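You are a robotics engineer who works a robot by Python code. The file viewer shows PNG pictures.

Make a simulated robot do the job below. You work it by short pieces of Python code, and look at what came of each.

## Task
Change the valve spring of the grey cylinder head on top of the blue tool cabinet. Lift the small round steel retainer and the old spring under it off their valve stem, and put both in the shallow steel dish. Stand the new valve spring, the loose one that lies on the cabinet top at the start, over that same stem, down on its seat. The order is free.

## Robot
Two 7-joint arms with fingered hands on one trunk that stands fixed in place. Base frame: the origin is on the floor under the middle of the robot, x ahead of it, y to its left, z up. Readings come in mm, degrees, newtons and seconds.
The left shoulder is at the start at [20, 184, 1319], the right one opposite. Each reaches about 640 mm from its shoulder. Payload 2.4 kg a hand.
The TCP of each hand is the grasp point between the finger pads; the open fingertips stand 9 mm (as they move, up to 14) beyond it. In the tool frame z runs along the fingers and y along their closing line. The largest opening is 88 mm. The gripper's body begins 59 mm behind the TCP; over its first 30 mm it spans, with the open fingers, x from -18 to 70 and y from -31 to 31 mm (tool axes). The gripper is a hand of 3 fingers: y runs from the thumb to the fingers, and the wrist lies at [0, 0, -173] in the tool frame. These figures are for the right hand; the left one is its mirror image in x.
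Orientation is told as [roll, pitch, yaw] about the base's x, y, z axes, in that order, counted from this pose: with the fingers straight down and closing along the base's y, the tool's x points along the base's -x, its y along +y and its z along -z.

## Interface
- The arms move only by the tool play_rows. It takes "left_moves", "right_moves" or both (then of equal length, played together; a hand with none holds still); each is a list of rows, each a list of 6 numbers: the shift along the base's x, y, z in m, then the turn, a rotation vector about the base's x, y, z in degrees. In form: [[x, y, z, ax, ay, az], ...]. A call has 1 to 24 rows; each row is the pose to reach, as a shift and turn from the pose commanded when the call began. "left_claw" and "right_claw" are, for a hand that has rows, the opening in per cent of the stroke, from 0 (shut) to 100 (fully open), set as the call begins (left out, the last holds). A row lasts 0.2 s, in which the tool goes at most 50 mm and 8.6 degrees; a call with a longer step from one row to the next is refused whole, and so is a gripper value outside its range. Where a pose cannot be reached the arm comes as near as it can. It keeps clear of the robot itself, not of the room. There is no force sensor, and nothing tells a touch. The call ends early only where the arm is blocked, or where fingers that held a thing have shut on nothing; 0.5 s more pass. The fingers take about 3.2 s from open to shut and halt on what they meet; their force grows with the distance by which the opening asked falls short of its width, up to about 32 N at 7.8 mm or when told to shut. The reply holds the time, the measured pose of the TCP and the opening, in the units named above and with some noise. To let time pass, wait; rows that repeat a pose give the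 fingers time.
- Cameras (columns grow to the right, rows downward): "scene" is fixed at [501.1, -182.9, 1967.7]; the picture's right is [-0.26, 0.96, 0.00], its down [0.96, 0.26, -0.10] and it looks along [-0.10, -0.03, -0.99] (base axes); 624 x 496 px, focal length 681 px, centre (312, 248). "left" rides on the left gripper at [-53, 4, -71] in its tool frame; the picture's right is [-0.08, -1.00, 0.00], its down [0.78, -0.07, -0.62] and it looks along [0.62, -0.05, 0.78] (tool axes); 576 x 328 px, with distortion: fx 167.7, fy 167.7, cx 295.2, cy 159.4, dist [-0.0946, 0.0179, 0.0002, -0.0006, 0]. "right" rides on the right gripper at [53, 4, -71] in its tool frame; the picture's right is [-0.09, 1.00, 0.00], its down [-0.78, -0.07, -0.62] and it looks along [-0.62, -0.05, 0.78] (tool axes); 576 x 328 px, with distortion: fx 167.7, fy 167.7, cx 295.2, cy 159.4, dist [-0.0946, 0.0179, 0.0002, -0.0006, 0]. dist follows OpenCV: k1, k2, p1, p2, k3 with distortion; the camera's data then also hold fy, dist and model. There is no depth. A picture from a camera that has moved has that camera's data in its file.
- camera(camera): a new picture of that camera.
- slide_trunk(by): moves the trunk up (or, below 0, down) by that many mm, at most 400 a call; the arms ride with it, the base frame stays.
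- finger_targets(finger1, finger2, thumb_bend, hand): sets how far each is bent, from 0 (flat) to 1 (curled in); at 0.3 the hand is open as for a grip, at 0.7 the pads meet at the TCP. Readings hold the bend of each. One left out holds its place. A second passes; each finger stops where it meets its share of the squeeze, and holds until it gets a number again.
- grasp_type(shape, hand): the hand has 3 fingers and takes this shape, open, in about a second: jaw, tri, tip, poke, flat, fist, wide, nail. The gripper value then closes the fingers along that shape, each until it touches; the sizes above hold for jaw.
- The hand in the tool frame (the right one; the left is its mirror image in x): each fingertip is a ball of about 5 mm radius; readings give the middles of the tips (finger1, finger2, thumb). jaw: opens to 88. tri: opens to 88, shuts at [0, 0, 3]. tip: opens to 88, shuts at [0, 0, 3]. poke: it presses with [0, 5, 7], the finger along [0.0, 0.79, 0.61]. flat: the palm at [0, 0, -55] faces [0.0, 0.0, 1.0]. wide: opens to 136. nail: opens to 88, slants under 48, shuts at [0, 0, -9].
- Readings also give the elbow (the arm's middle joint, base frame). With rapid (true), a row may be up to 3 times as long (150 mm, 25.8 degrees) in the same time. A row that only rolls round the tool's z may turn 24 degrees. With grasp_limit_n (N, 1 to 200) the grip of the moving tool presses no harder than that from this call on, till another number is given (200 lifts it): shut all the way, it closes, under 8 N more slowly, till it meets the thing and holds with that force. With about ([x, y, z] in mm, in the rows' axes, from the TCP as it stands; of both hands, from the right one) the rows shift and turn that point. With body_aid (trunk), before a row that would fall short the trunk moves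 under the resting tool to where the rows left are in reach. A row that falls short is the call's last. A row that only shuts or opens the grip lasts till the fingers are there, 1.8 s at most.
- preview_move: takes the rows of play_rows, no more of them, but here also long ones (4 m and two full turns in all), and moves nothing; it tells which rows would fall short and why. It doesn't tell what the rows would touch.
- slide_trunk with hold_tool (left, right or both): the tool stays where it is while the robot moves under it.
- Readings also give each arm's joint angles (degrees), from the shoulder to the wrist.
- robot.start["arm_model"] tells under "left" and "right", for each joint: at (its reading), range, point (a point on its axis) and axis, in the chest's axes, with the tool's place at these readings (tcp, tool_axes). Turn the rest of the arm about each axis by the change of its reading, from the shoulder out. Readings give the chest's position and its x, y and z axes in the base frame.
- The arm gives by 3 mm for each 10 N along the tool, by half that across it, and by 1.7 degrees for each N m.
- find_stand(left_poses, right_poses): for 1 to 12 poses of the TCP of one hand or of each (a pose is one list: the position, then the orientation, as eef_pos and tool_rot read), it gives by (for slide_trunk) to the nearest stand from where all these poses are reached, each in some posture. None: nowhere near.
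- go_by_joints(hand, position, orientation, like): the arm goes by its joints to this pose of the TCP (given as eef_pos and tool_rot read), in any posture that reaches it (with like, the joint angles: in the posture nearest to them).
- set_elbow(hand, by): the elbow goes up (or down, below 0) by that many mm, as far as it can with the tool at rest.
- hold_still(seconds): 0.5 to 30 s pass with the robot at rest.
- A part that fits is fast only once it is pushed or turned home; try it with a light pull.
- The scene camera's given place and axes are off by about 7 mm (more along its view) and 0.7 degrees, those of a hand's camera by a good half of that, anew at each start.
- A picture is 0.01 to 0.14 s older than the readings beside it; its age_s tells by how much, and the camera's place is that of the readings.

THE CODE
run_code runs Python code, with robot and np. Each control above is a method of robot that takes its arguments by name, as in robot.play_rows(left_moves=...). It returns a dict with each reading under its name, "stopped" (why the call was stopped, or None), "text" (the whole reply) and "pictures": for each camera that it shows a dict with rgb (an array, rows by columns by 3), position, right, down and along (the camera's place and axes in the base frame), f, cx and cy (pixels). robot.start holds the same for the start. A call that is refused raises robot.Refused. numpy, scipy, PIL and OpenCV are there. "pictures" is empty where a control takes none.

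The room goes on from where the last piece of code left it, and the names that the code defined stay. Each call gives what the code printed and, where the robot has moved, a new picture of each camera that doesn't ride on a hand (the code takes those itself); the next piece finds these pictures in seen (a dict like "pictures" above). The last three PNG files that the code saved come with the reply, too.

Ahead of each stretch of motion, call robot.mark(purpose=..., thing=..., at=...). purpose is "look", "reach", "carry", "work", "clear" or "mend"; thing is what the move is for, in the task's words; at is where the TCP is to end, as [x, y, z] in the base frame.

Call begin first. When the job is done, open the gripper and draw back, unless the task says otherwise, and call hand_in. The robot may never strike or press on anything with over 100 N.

Request:
begin()

```text
The code runs in /workdir/runs/start0.
time_s: 0.0
left_eef_pos: [325.3, 17.2, 1245.0]
left_tool_rot: [0.0, 0.0, 0.0]
left_grip_width: 87.6
left_shape: jaw
left_bend: [0.3, 0.3, 0.3]
left_fingertips: [[-7.3, 49.2, 2.7], [7.7, 49.2, 3.0], [-0.6, -50.0, 3.0]]
left_joint angles: [123.7, 12.8, 69.6, 90.2, 123.3, 79.8, -21.6]
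left_elbow: [224.3, 215.2, 1442.9]
right_eef_pos: [262.3, -331.2, 1303.7]
right_tool_rot: [0.1, 0.1, 0.0]
right_grip_width: 87.9
right_shape: jaw
right_bend: [0.3, 0.3, 0.3]
right_fingertips: [[7.9, 49.6, 4.2], [-7.9, 48.8, 3.5], [0.2, -49.8, 3.3]]
right_joint angles: [169.6, 4.5, -32.0, 104.2, 1.9, -64.6, -123.0]
right_elbow: [85.5, -215.4, 1548.4]
trunk travel left (down, up): [-532.0, 298.0]
chest position: [0.0, -0.6, 1317.5]
chest axes: [[1.0, 0.0, -0.0002], [0.0, 1.0, 0.0001], [0.0002, -0.0001, 1.0]]
at 0 s; pictures: scene
```

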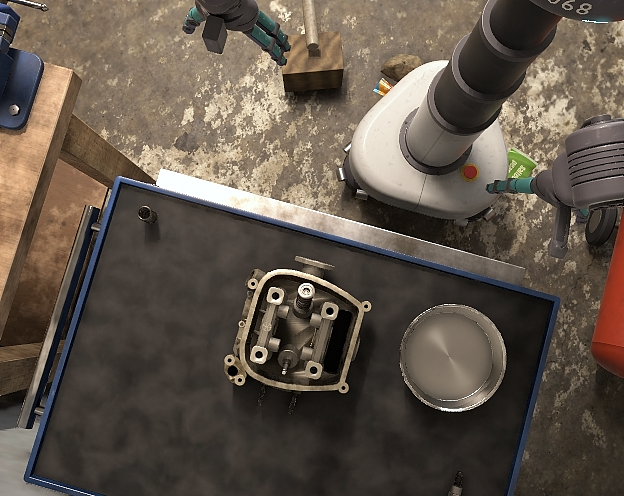

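```python
from PIL import Image
import cv2
S=robot.start
print(S.keys())
print(S['pictures'].keys())
p=S['pictures']['scene']
print({k:v for k,v in p.items() if k!='rgb'})
print(S['arm_model'])
def up(rgb,box,s,name):
    im=Image.fromarray(rgb).crop(box)
    im=im.resize((int(im.width*s),int(im.height*s)),Image.LANCZOS); im.save(name)
up(p['rgb'],(210,240,390,420),6,'a.png')
l=robot.camera(camera='left');r=robot.camera(camera='right')
print(l['text'])
up(l['pictures']['left']['rgb'],(0,0,576,328),2,'l.png')
up(r['pictures']['right']['rgb'],(0,0,576,328),2,'r.png')
print({k:v for k,v in r['pictures']['right'].items() if k!='rgb'})
```

```text
dict_keys(['stopped', 'text', 'time_s', 'left_eef_pos', 'left_tool_rot', 'left_grip_width', 'left_shape', 'left_bend', 'left_fingertips', 'left_joint angles', 'left_elbow', 'right_eef_pos', 'right_tool_rot', 'right_grip_width', 'right_shape', 'right_bend', 'right_fingertips', 'right_joint angles', 'right_elbow', 'trunk travel left (down, up)', 'chest position', 'chest axes', 'pictures', 'arm_model'])
dict_keys(['scene', 'right', 'left'])
{'position': array([ 501.1, -182.9, 1967.7]), 'right': array([-0.2631,  0.9648,  0.    ]), 'down': array([ 0.9596,  0.2617, -0.1031]), 'along': array([-0.0994, -0.0271, -0.9947]), 'f': 680.6, 'cx': 312.0, 'cy': 248.0, 'age_s': 0.098}
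{'left': {'at': [123.66, 12.81, 69.63, 90.24, 123.25, 79.82, -21.61], 'range': [[-66.0, 170.0], [-23.0, 147.0], [-147.0, 147.0], [2.0, 144.0], [-164.0, 164.0], [-115.0, 115.0], [-172.0, 172.0]], 'point': [[19.7, 123.3, 0.2], [19.7, 184.4, 0.2], [77.9, 200.3, 39.0], [223.4, 213.5, 125.0], [270.3, 154.6, 126.7], [324.8, 17.2, 100.2], [324.8, 17.2, 45.2]], 'axis': [[0.0, -1.0, 0.0001], [-0.5545, 0.0001, 0.8322], [-0.8115, -0.2218, -0.5407], [0.4556, 0.3393, -0.823], [-0.3626, 0.9151, 0.1765], [0.9297, 0.3684, 0.0003], [-0.0003, 0.0001, 1.0]], 'slides': [False, False, False, False, False, False, False], 'tcp': [324.8, 17.2, -72.9], 'tool_axes': [[-1.0, -0.0002, -0.0003], [-0.0002, 1.0, -0.0001], [0.0003, -0.0001, -1.0]]}, 'right': {'at': [169.6, 4.5, -32.01, 104.23, 1.94, -64.58, -123.04], 'range': [[-66.0, 170.0], [-23.0, 147.0], [-147.0, 147.0], [2.0, 144.0], [-164.0, 164.0], [-115.0, 115.0], [-172.0, 172.0]], 'point': [[19.7, -123.1, 0.2], [19.7, -184.2, 0.2], [32.6, -189.9, 70.6], [84.3, -216.8, 229.7], [147.7, -257.1, 223.1], [261.4, -331.1, 158.7], [261.4, -331.1, 103.7]], 'axis': [[0.0, -1.0, 0.0001], [0.9836, 0.0, -0.1803], [0.1798, -0.0784, 0.9806], [0.5334, 0.8453, -0.0302], [0.757, -0.4929, -0.4289], [-0.5458, -0.8379, -0.0004], [0.0006, 0.0, -1.0]], 'slides': [False, False, False, False, False, False, False], 'tcp': [261.5, -331.1, -14.4], 'tool_axes': [[-1.0, 0.0008, -0.0006], [0.0008, 1.0, 0.0], [0.0006, 0.0, -1.0]]}}
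taken
{'position': array([ 208.7, -328.3, 1374.4]), 'right': array([ 8.540e-02,  9.963e-01, -9.000e-04]), 'down': array([ 0.7806, -0.0664,  0.6215]), 'along': array([ 0.6191, -0.0538, -0.7834]), 'f': 167.7, 'cx': 295.2, 'cy': 159.4, 'fy': 167.7, 'dist': array([-0.0946,  0.0179,  0.0002, -0.0006,  0.    ]), 'model': 'radial', 'age_s': 0.108}
at 0 s; pictures: a.png, l.png, r.png
```

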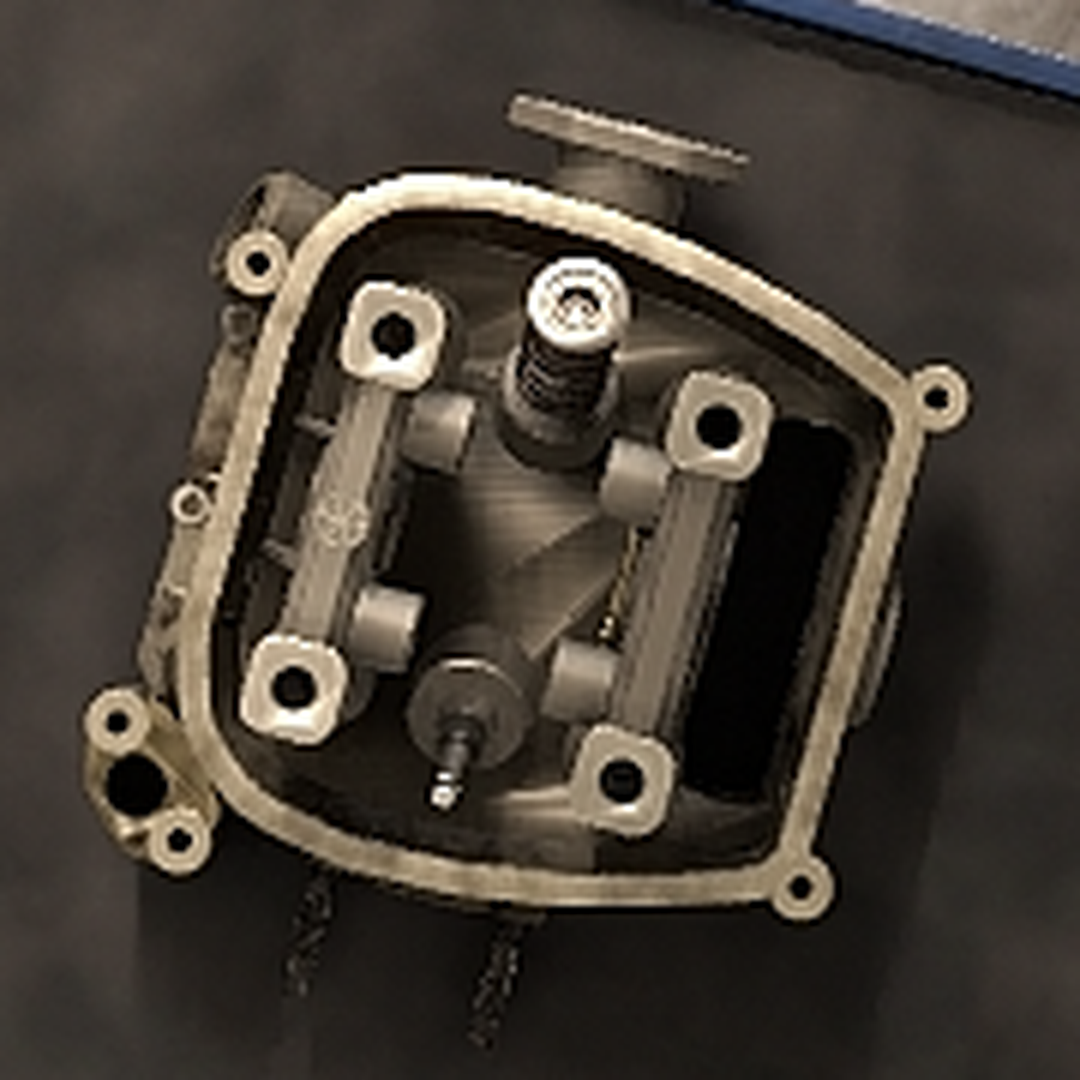

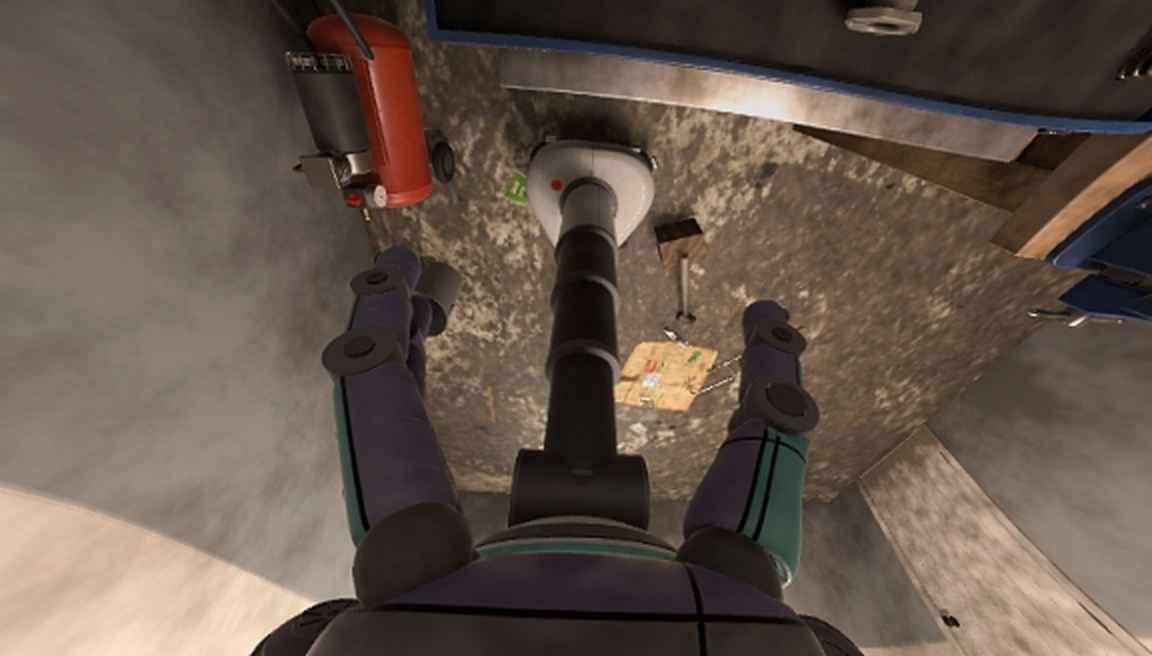

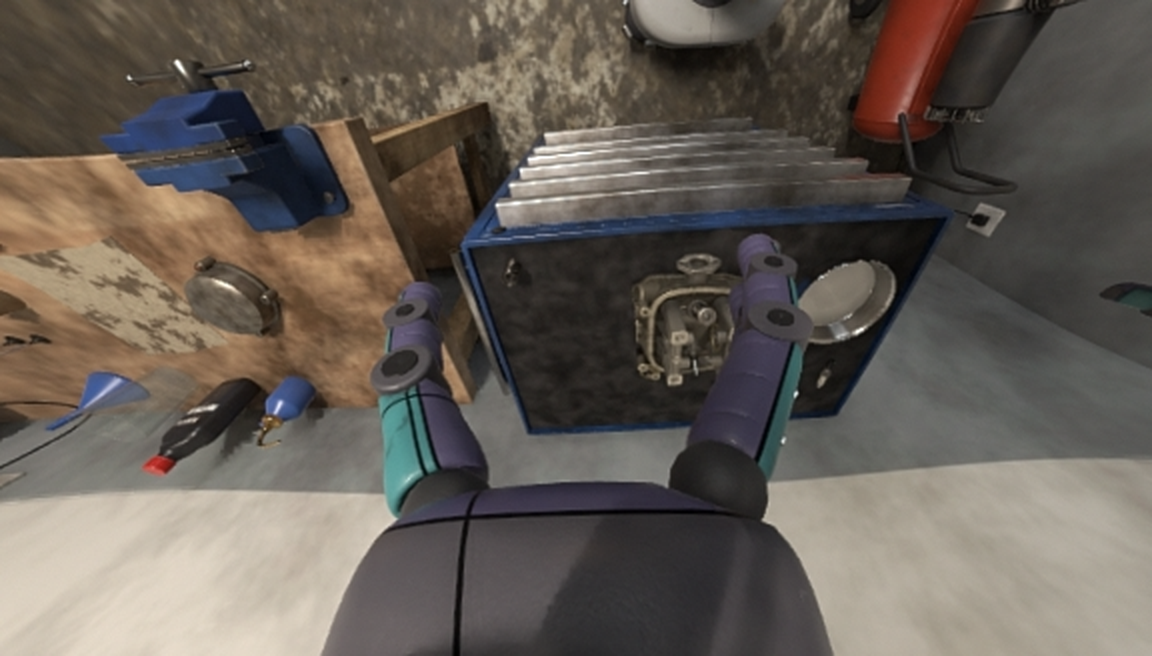

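```python
def grab(cam,n=6):
    ps=[robot.camera(camera=cam)['pictures'][cam] for _ in range(n)]
    p=dict(ps[-1]); p['rgb']=np.mean([q['rgb'].astype(float) for q in ps],0).round().astype(np.uint8)
    for k in ['position','right','down','along']:
        p[k]=np.mean([q[k] for q in ps],0)
    return p
def Kd(p):
    return np.array([[p['f'],0,p['cx']],[0,p.get('fy',p['f']),p['cy']],[0,0,1.]]), np.array(p.get('dist',np.zeros(5)),float)
def Rc(p):
    M=np.array([p['right'],p['down'],p['along']],float)
    u,s,vt=np.linalg.svd(M); return u@vt
def ray(p,uv):
    K,d=Kd(p)
    x=cv2.undistortPointsIter(np.array([[uv]],float),K,d,None,None,(3,100,1e-9))[0,0]
    v=Rc(p).T@np.array([x[0],x[1],1]); return np.array(p['position'],float),v/np.linalg.norm(v)
def proj(p,P):
    K,d=Kd(p); P=np.atleast_2d(np.array(P,float))
    c=(P-p['position'])@Rc(p).T
    return cv2.projectPoints(c,np.zeros(3),np.zeros(3),K,d)[0][:,0]
def atz(p,uv,z):
    o,v=ray(p,uv); return o+v*(z-o[2])/v[2]
def tri(*obs):
    A=np.zeros((3,3));b=np.zeros(3);rs=[]
    for p,uv in obs:
        o,v=ray(p,uv);M=np.eye(3)-np.outer(v,v);A+=M;b+=M@o;rs.append((o,M))
    X=np.linalg.solve(A,b)
    return X,[round(float(np.linalg.norm(M@(X-o))),1) for o,M in rs]
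from PIL import ImageDraw
def view(p,box,s,name,gamma=1,marks=None,grid=10):
    rgb=(255*(p['rgb']/255.)**gamma).astype(np.uint8)
    im=Image.fromarray(rgb).crop(box)
    im=im.resize((int(im.width*s),int(im.height*s)),Image.BICUBIC)
    d=ImageDraw.Draw(im)
    if grid:
        for u in range(-(-box[0]//grid)*grid,box[2],grid):
            x=(u-box[0]+.5)*s; d.line([(x,0),(x,8)],fill=(255,255,0)); d.text((x+2,8),str(u),fill=(255,255,0))
        for v in range(-(-box[1]//grid)*grid,box[3],grid):
            y=(v-box[1]+.5)*s; d.line([(0,y),(8,y)],fill=(255,255,0)); d.text((10,y-4),str(v),fill=(255,255,0))
    if marks is not None:
        for u,v in marks:
            x=(u-box[0]+.5)*s;y=(v-box[1]+.5)*s
            d.ellipse([x-1.5,y-1.5,x+1.5,y+1.5],fill=(255,0,0))
    if name: im.save(name)
    return im
np.set_printoptions(precision=2,suppress=True,linewidth=150)
s0=grab('scene',12);r0=grab('right',12);l0=grab('left',12)
view(s0,(0,0,624,496),2,'a.png',.7,grid=50)
view(r0,(220,90,490,230),5,'r.png',.7)
ims=[view(s0,(125,190,175,240),10,None,.6),view(s0,(430,456,480,496),10,None,.6),view(l0,(536,0,576,50),10,None,.6),view(r0,(240,120,275,155),14,None,.6)]
def cat(ims,name,cols=2):
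    w=max(i.width for i in ims);h=max(i.height for i in ims);rows=-(-len(ims)//cols)
    o=Image.new('RGB',(w*cols,h*rows))
    for k,i in enumerate(ims): o.paste(i,((k%cols)*w,(k//cols)*h))
    o.save(name)
cat(ims,'b.png')
```

```text
at 0 s; pictures: a.png, r.png, b.png
```

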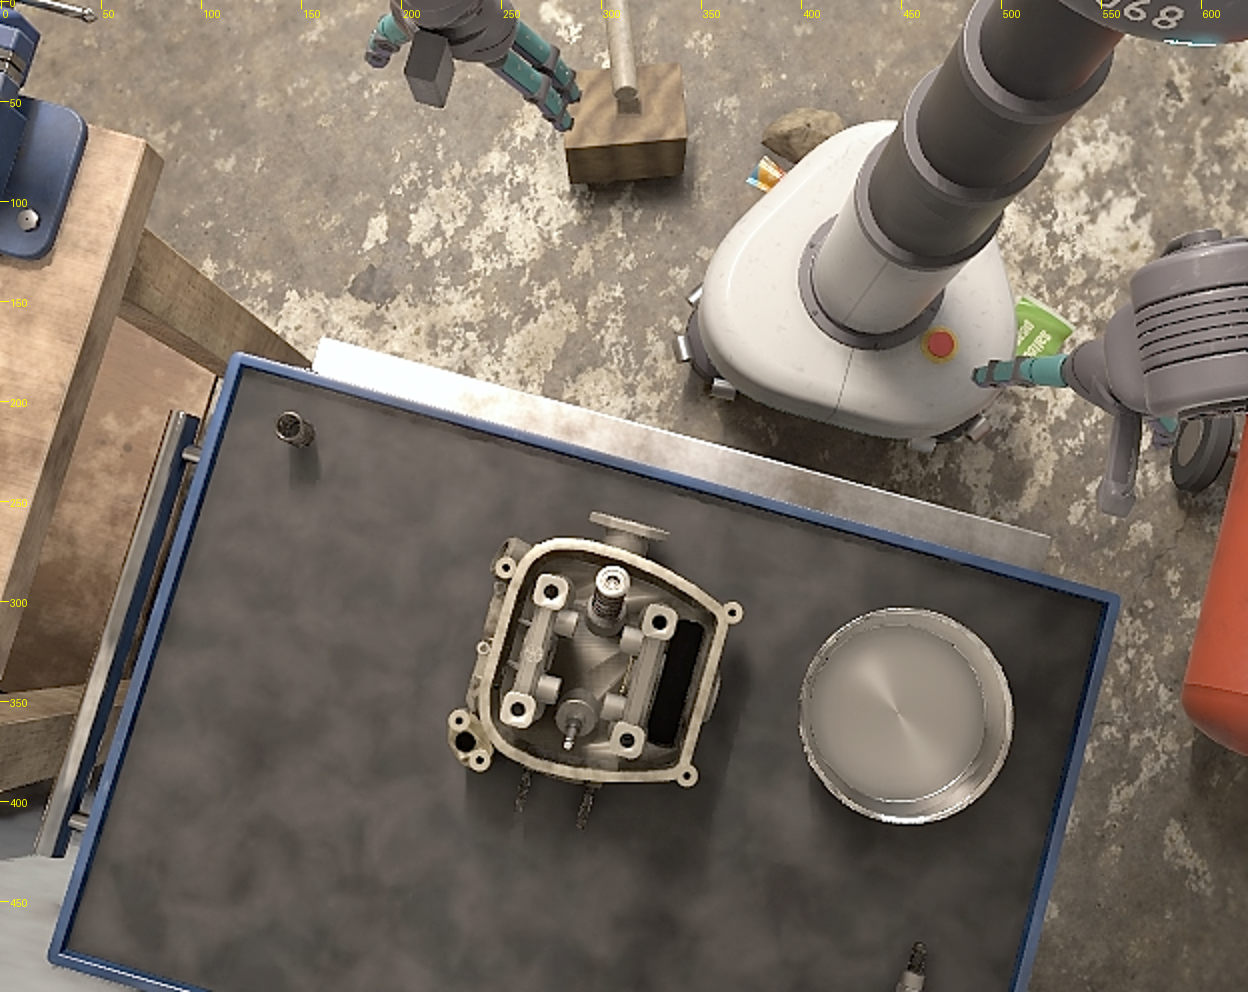

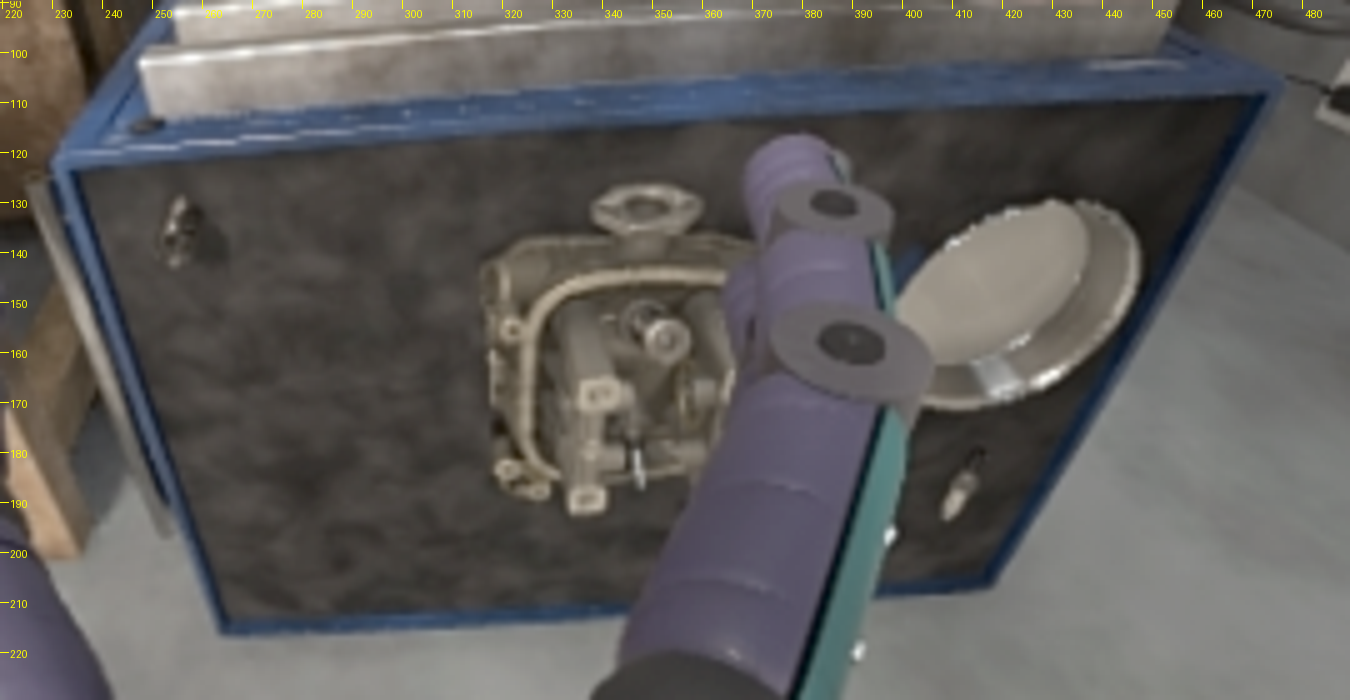

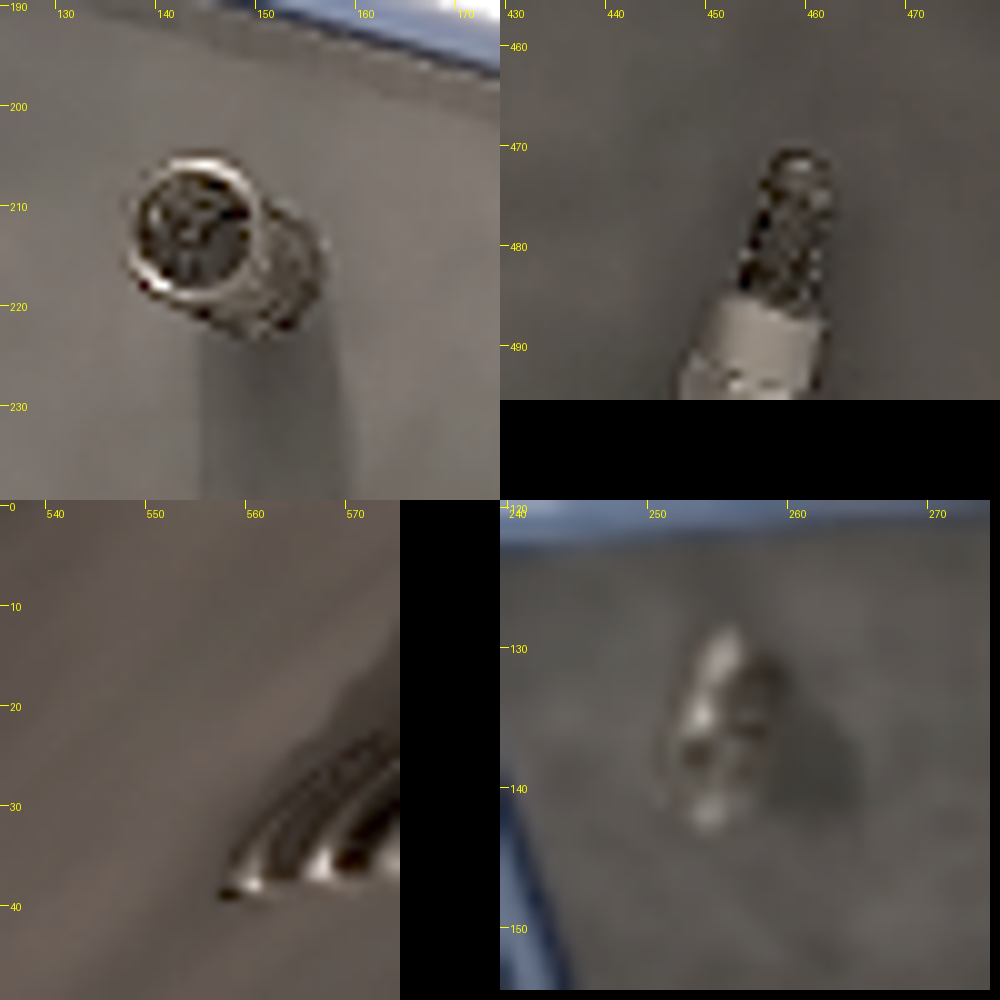

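```python
pts={'ret':((305.7,290),(352.5,157.3)),
'post1':((275.2,295.3),(339,168.2)),
'post2':((258.5,354),(336.7,189.3)),
'stem2':((283.7,372),(347.6,186.5)),
'boss':((252.4,283.2),(322,155)),
'h1':((229,359.7),(321,183)),
'h2':((239.4,379.6),(327,187.5)),
'cornerNR':((116,176),(229.5,121)),
'cornerNL':((560,297),(476,106.5)),
'cornerFR':((23,482),(263,216.5)),
'newtop':((144,212.3),(254.6,140)),
'newbot':((150.5,216.5),(256,132)),
}
for k,(a,b) in pts.items(): print(k,*tri((s0,a),(r0,b)))
cat([view(s0,(280,270,330,325),14,None,.7,grid=5),view(r0,(335,140,370,175),20,None,.8,grid=5),view(s0,(265,335,315,385),14,None,.7,grid=5),view(l0,(410,0,475,30),10,None,.7,grid=5)],'a.png')
```

```text
ret [ 468.29 -205.07 1050.44] [4.3, 4.3]
post1 [ 485.74 -241.29 1068.19] [3.8, 3.8]
post2 [ 565.09 -241.43 1066.73] [3.2, 3.2]
stem2 [ 580.95 -204.04 1045.03] [3.6, 3.6]
boss [ 476.62 -278.31 1023.08] [2.9, 2.9]
h1 [ 586.   -280.2  1020.28] [2.0, 2.0]
h2 [ 608.59 -260.03 1019.55] [3.0, 3.0]
cornerNR [ 376.79 -512.54  986.77] [2.0, 2.0]
cornerNL [382.88 153.31 969.  ] [9.2, 9.2]
cornerFR [ 833.65 -521.12  966.65] [1.1, 1.1]
newtop [ 419.82 -449.5  1018.57] [1.0, 1.0]
newbot [ 419.59 -451.92  977.4 ] [0.7, 0.7]
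at 0 s; pictures: a.png
```

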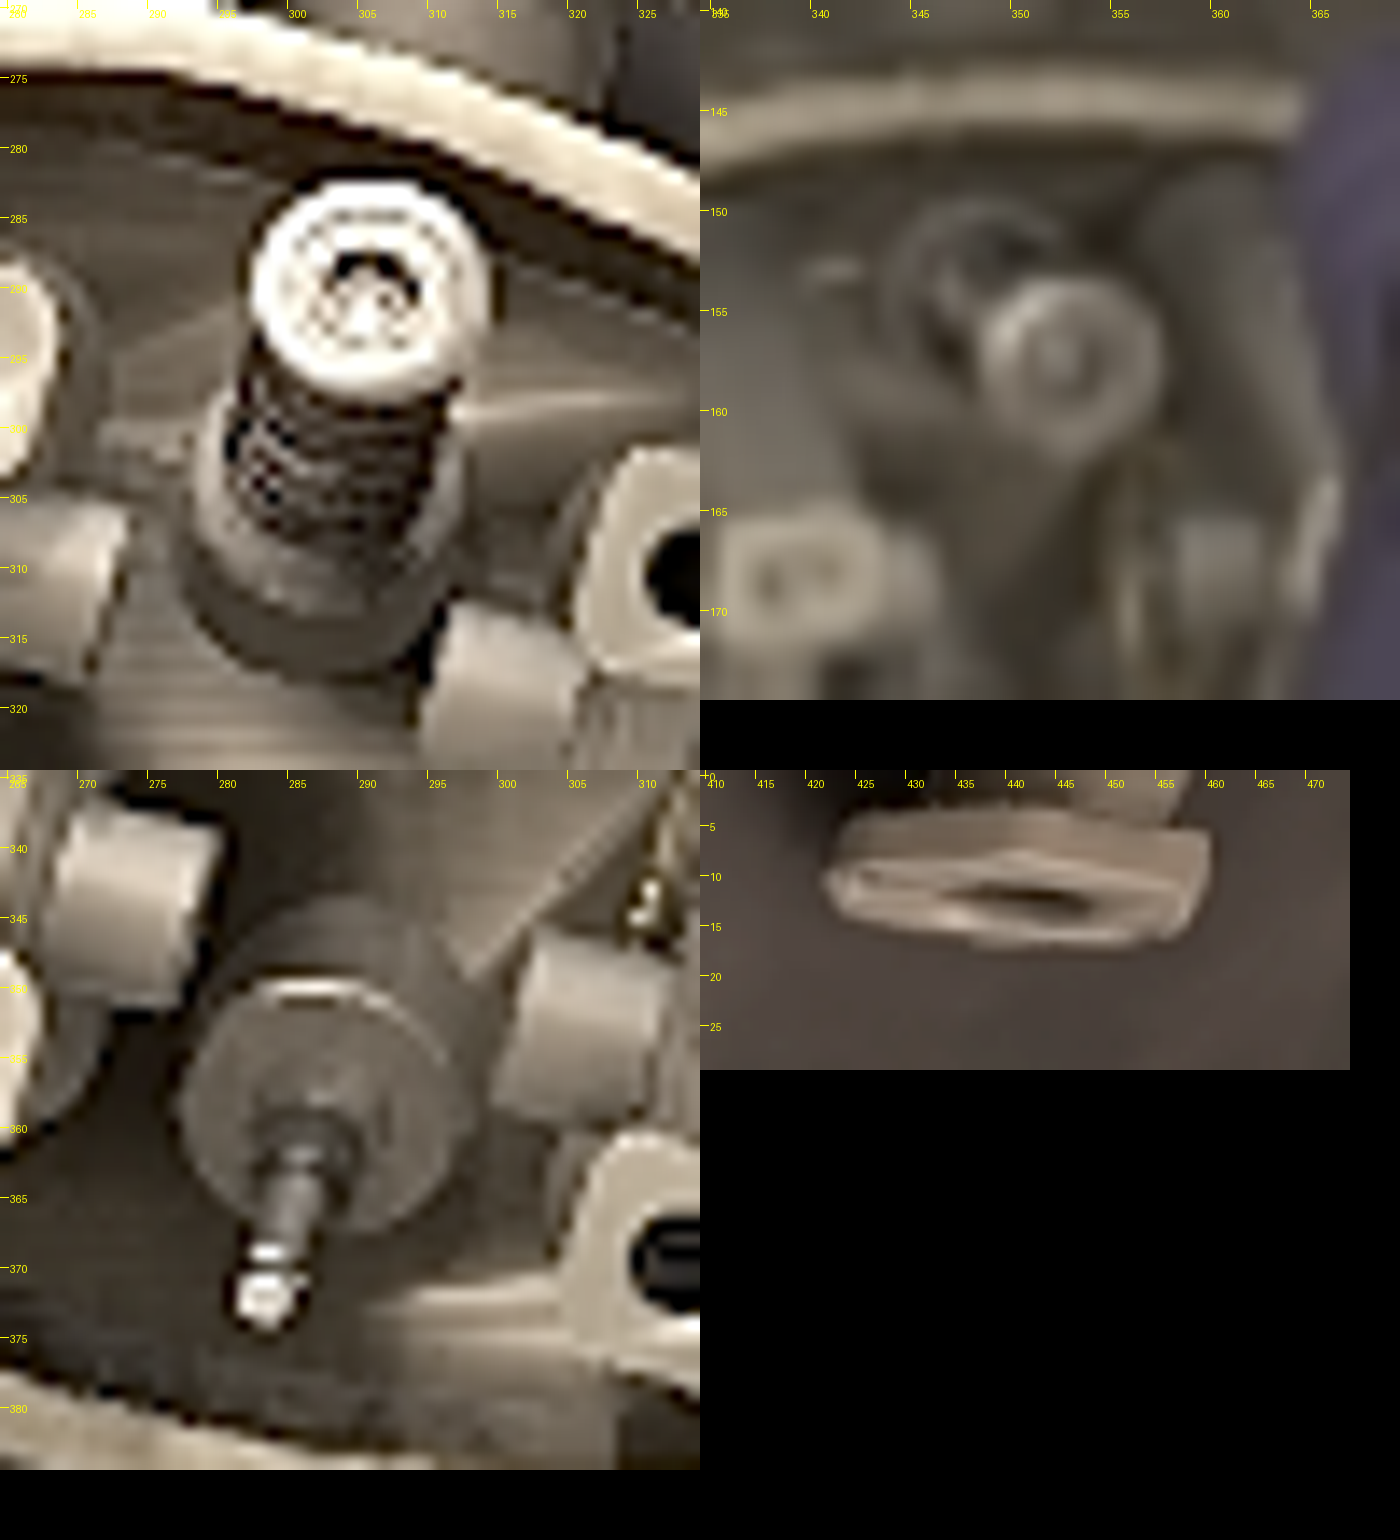

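```python
from scipy.spatial.transform import Rotation as Ro, Slerp
R0=np.diag([-1.,1,-1])
def Rt(rpy): return Ro.from_euler('xyz',rpy,degrees=True).as_matrix()@R0
cmd={'p':np.array([261.8,-331.3,1303.5]),'r':Ro.identity()}
def mkrows(wps,n,ease=True,smooth=0):
    P=[cmd['p']]+[np.array(w[0],float) for w in wps]
    Q=[cmd['r']]+[w[1] if isinstance(w[1],Ro) else Ro.from_euler('xyz',w[1],degrees=True) for w in wps]
    L=[max(np.linalg.norm(P[i+1]-P[i]),np.degrees((Q[i+1]*Q[i].inv()).magnitude())*4,1e-3) for i in range(len(wps))]
    s=np.r_[0,np.cumsum(L)];s/=s[-1]
    X=np.array([np.r_[(p-P[0])/1000,(q*Q[0].inv()).as_rotvec(degrees=True)] for p,q in zip(P,Q)])
    t=np.arange(1,n+1)/n
    if ease: t=0.35*t+0.65*(3*t*t-2*t**3)
    def ev(t): return np.array([np.interp(t,s,X[:,k]) for k in range(6)]).T
    if smooth:
        rows=np.array([ev(np.linspace(a-min(smooth,a,1-a),a+min(smooth,a,1-a),21)).mean(0) for a in t])
    else: rows=ev(t)
    return rows.tolist(),P[-1],Q[-1]
log=[]
def show(o):
    print('stopped',o['stopped'],'t',o['time_s'])
    for k in ['right_eef_pos','right_tool_rot','right_grip_width','right_fingertips','right_joint angles','right_elbow','chest position']:
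        print(' ',k,o.get(k))
def go(wps,n,claw=None,ease=True,smooth=0,**kw):
    rows,p,q=mkrows(wps,n,ease,smooth)
    if claw is not None: kw['right_claw']=claw
    o=robot.play_rows(right_moves=rows,**kw)
    cmd['p'],cmd['r']=p,q
    log.append(o);show(o);print('  cmd',p,q.as_euler('xyz',degrees=True))
    if o['stopped']: print(o['text'])
    return o
print(robot.find_stand(right_poses=[[468,-205,1050,0,-27,0],[423,-205,1139,0,-27,0],[505,25,990,0,0,0],[420,-450,1005,0,0,0]])['text'])
rows,_,_=mkrows([([423,-205,1139],[0,-27,0])],12)
print(robot.preview_move(right_moves=rows)['text'])
def row(p,r): return list(np.r_[(np.array(p)-cmd['p'])/1000,(Ro.from_euler('xyz',r,degrees=True)*cmd['r'].inv()).as_rotvec(degrees=True)])
o=robot.preview_move(right_moves=[row([423,-205,1139],[0,-27,0]),row([468,-205,1050],[0,-27,0]),row([440,-205,1110],[0,-27,0]),row([500,20,1080],[0,0,0]),row([500,20,990],[0,0,0]),row([440,-205,1120],[0,0,0]),row([420,-450,1100],[0,0,0]),row([420,-450,1005],[0,0,0])])
print(o['text'])
print(atz(s0,(453,357),995),atz(s0,(399,357),995),atz(s0,(448,356),975))
print(robot.camera(camera='right').keys())
```

```text
by: None
every row is in reach
right fingertips at the last pose, as now bent (base frame): [[418.0, -156.0, 1132.0], [432.0, -156.0, 1139.0], [424.0, -255.0, 1137.0]]
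right hand would fall short: row 4, 5, 6, 7, 8 (row 4: the arm is stretched; short by 69.0 mm and 8.0 degrees; no clear posture reaches the last pose from here; it does with the tool turned by [-21.0, -21.0, 0.0] degrees about the base axes; with body_aid the robot looks for a place from which the rows are in reach)
right fingertips at the last pose, as now bent (base frame): [[412.0, -401.0, 1001.0], [428.0, -401.0, 1001.0], [420.0, -500.0, 1002.0]]
[500.86  23.6  995.  ] [520.94 -50.03 995.  ] [501.36  20.54 975.  ]
dict_keys(['stopped', 'text', 'taken', 'pictures'])
at 0 s; pictures: scene
```

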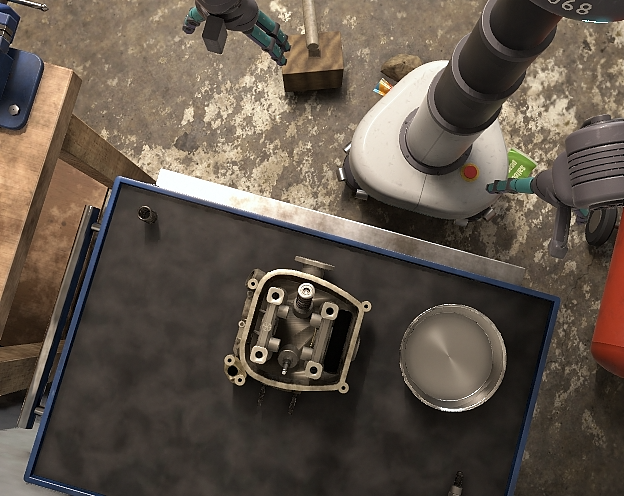

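```python
robot.mark(purpose='reach',thing='small round steel retainer',at=[468,-205,1050])
o=go([([400,-215,1180],[0,-22,0]),([432,-205,1121],[0,-27,0])],12,claw=42,smooth=.2)
def snap(n=10):
    return grab('right',n),grab('scene',n)
r1,s1=snap();o1=o
view(r1,(170,40,430,260),5,'r.png',.8)
view(s1,(190,140,410,420),4,'a.png',.8)
print(r1['position'],r1['along'])
```

```text
stopped None t 2.9
  right_eef_pos [432.6, -203.7, 1123.2]
  right_tool_rot [0.1, -27.1, -0.3]
  right_grip_width 36.7
  right_fingertips [[8.0, 23.9, 3.2], [-7.8, 24.0, 3.2], [0.4, -23.8, 2.8]]
  right_joint angles [130.3, 2.7, -2.2, 99.7, 22.6, -3.9, -115.4]
  right_elbow [220.0, -196.3, 1454.0]
  chest position [0.1, -0.5, 1317.8]
  cmd [ 432. -205. 1121.] [  0. -27.   0.]
[ 354.2 -200.8 1161.2] [ 0.91 -0.06 -0.42]
at 3 s; pictures: scene, r.png, a.png
```

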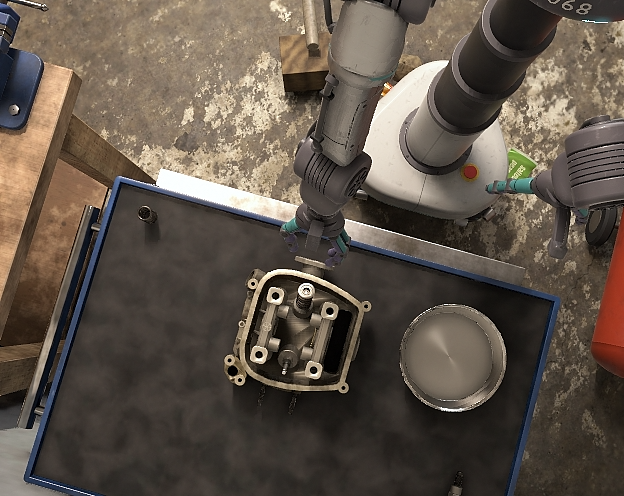

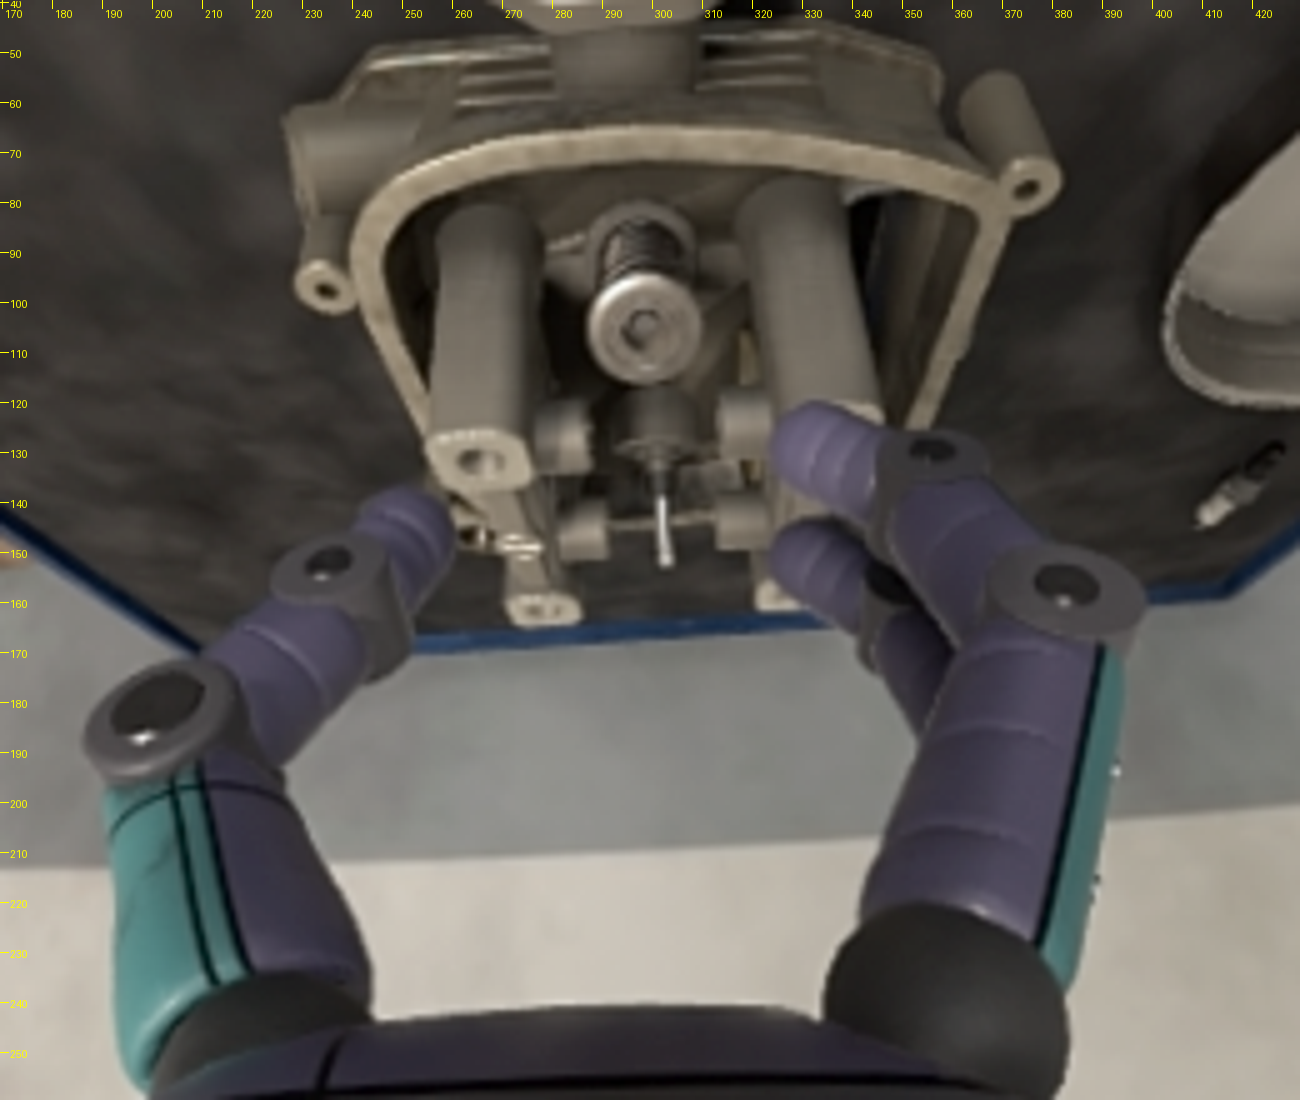

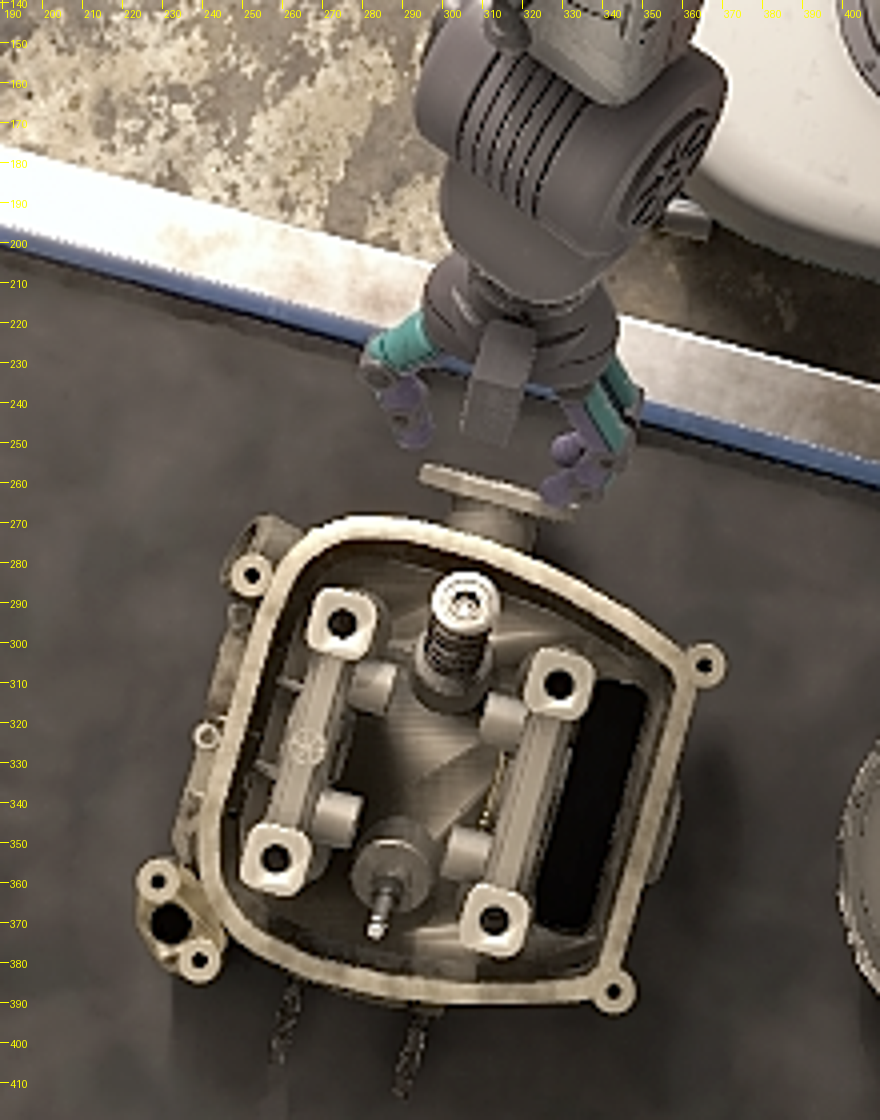

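```python
def tips(o):
    R=Rt(o['right_tool_rot']);return np.array(o['right_eef_pos'])+np.array(o['right_fingertips'])@R.T
print(proj(r1,tips(o1)),proj(s1,tips(o1)),proj(r0,tips(S)),proj(s0,tips(S)))
view(r1,(220,70,350,175),11,'r.png',.8,marks=proj(r1,tips(o1)),grid=5)
view(s1,(240,220,380,330),10,'a.png',.8,marks=proj(s1,tips(o1)),grid=5)
view(r1,(0,0,576,328),2.4,'b.png',.7,grid=20)
```

```text
[[344.73 136.2 ]
 [342.24 160.62]
 [254.63 155.18]] [[329.94 261.92]
 [327.16 272.34]
 [291.82 256.55]] [[392.07 132.71]
 [384.09 157.47]
 [211.65 157.9 ]] [[282.18  57.4 ]
 [277.22  71.48]
 [186.05  39.38]]
at 3 s; pictures: r.png, a.png, b.png
```

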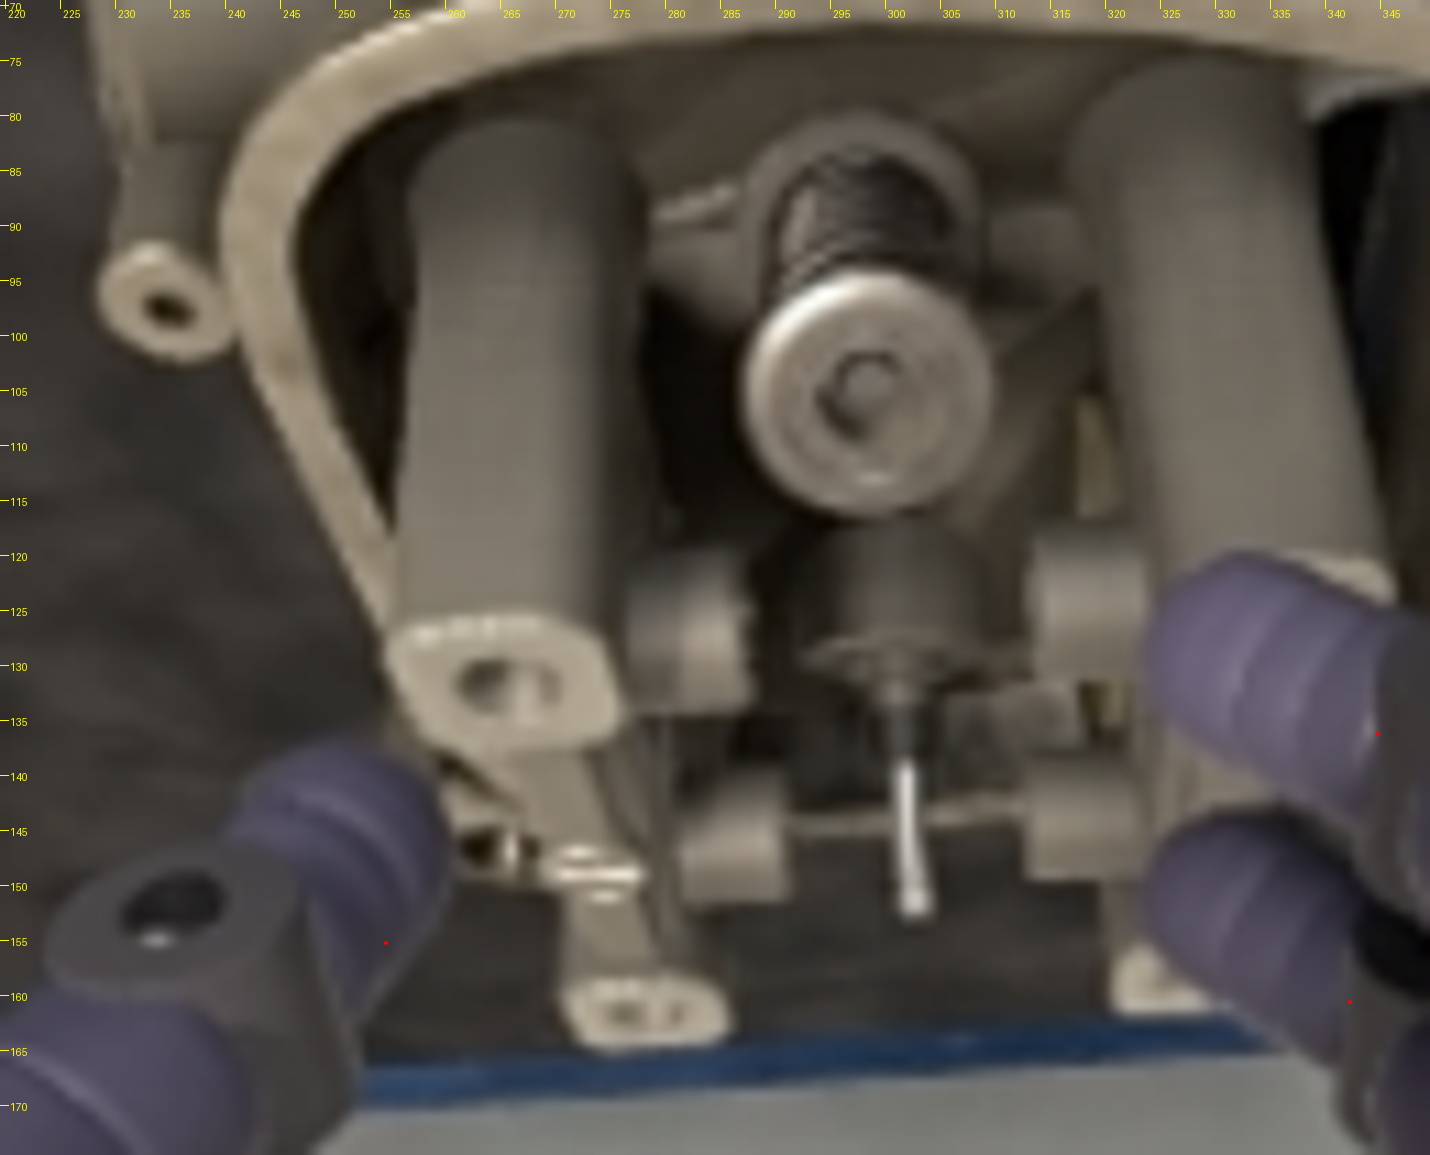

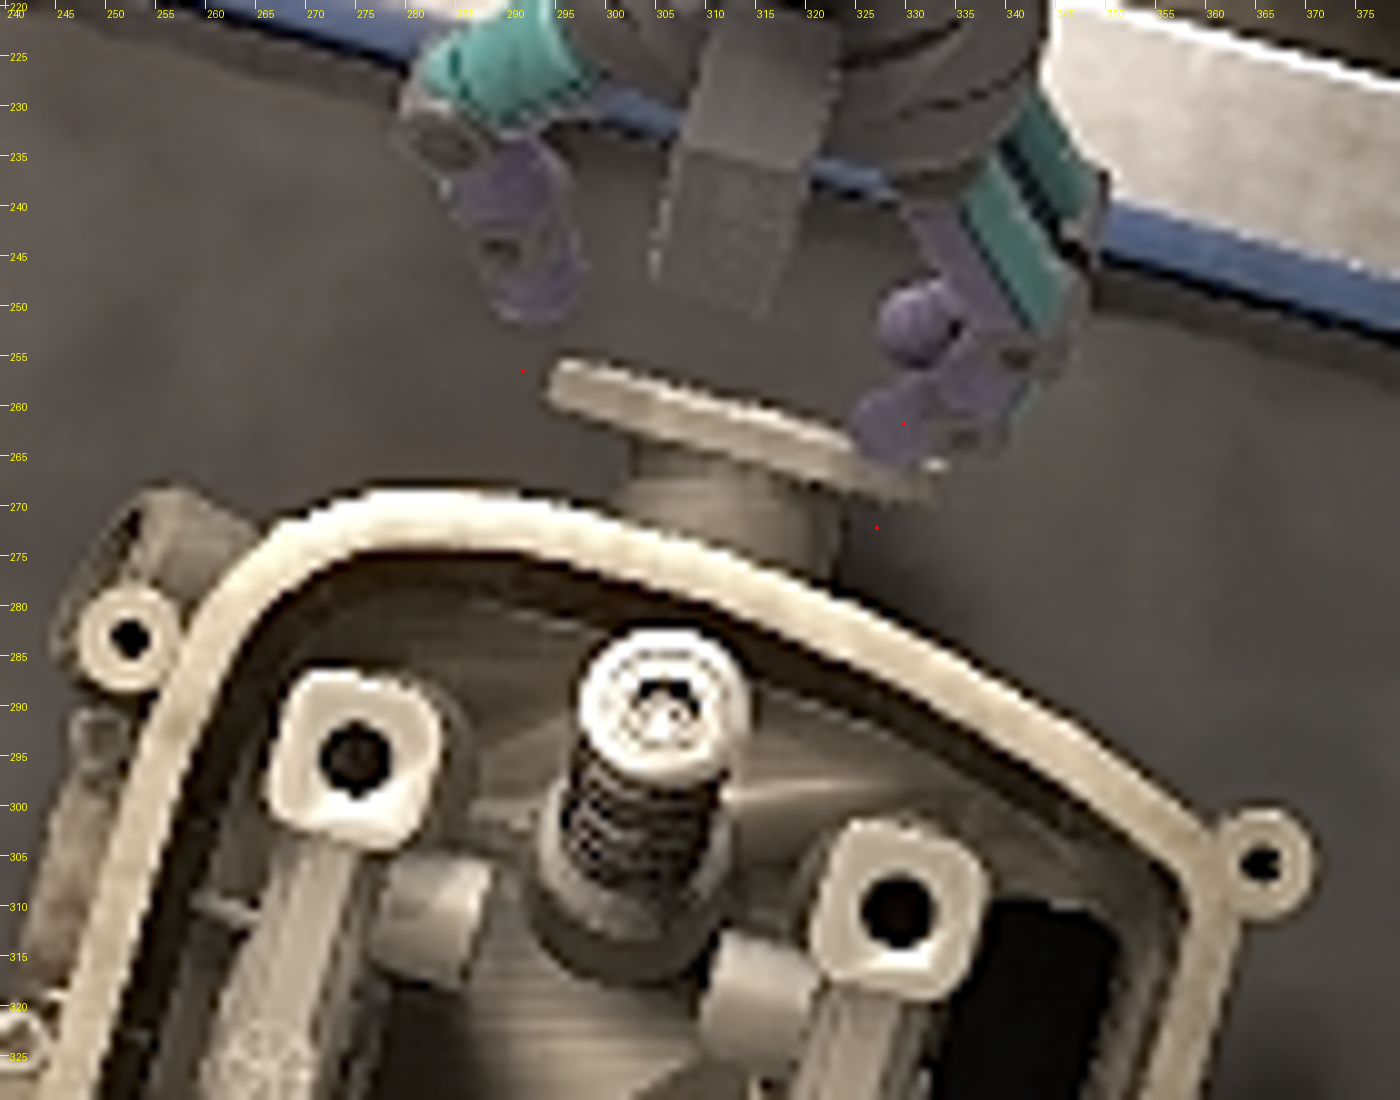

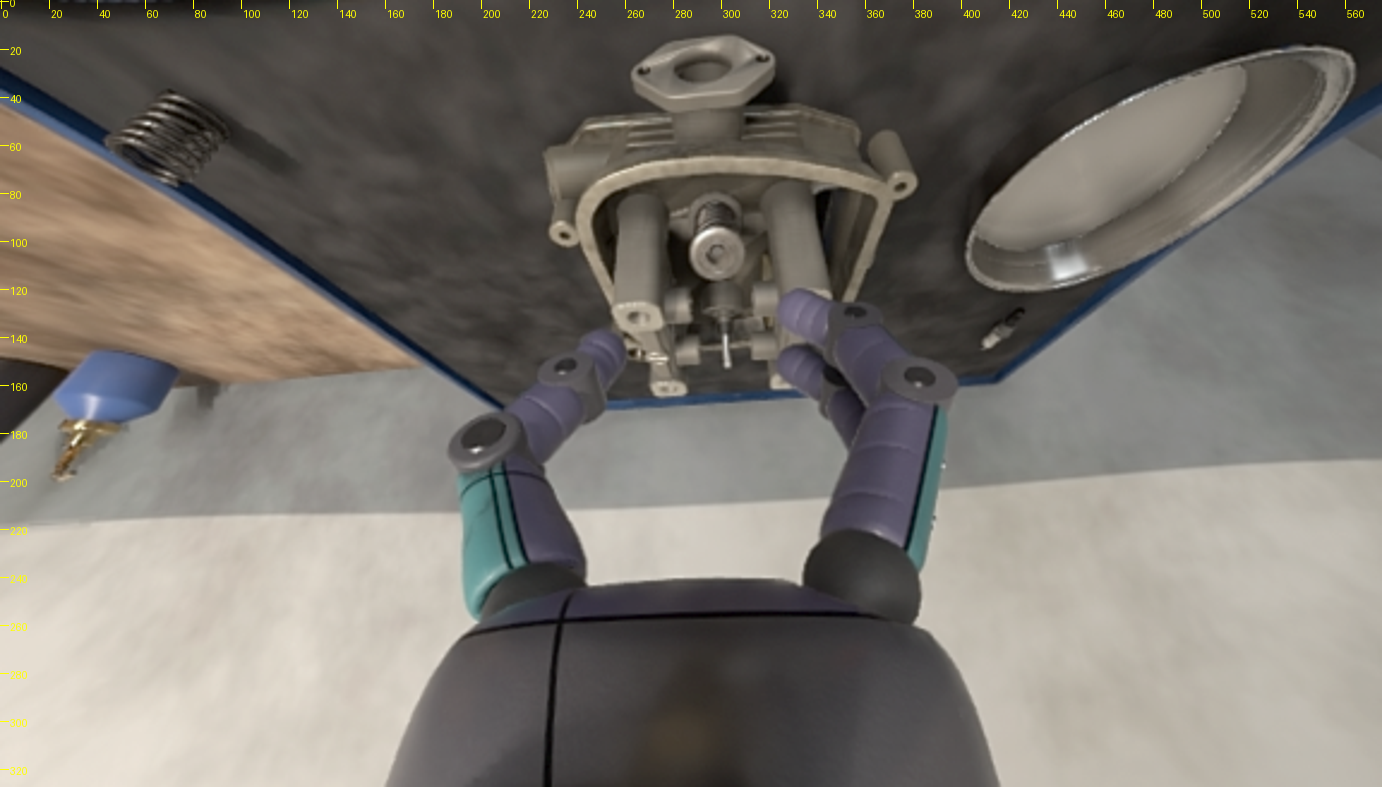

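```python
cat([view(r0,(360,108,405,165),12,None,.8,grid=5),view(r0,(190,130,235,175),12,None,.8,grid=5),view(s0,(260,25,305,75),12,None,.8,grid=5),view(s0,(170,0,215,45),12,None,.8,grid=5)],'a.png')
cat([view(r1,(36,28,104,84),10,None,.6,grid=5),view(r1,(355,55,425,110),10,None,.7,grid=5),view(r0,(312,145,368,198),11,None,.7,grid=5),view(s1,(218,338,298,392),9,None,.8,grid=5)],'b.png')
cat([view(r1,(280,74,316,120),20,None,.7,grid=5),view(s1,(287,277,323,323),20,None,1.,grid=5)],'r.png')
```

```text
at 3 s; pictures: a.png, b.png, r.png
```

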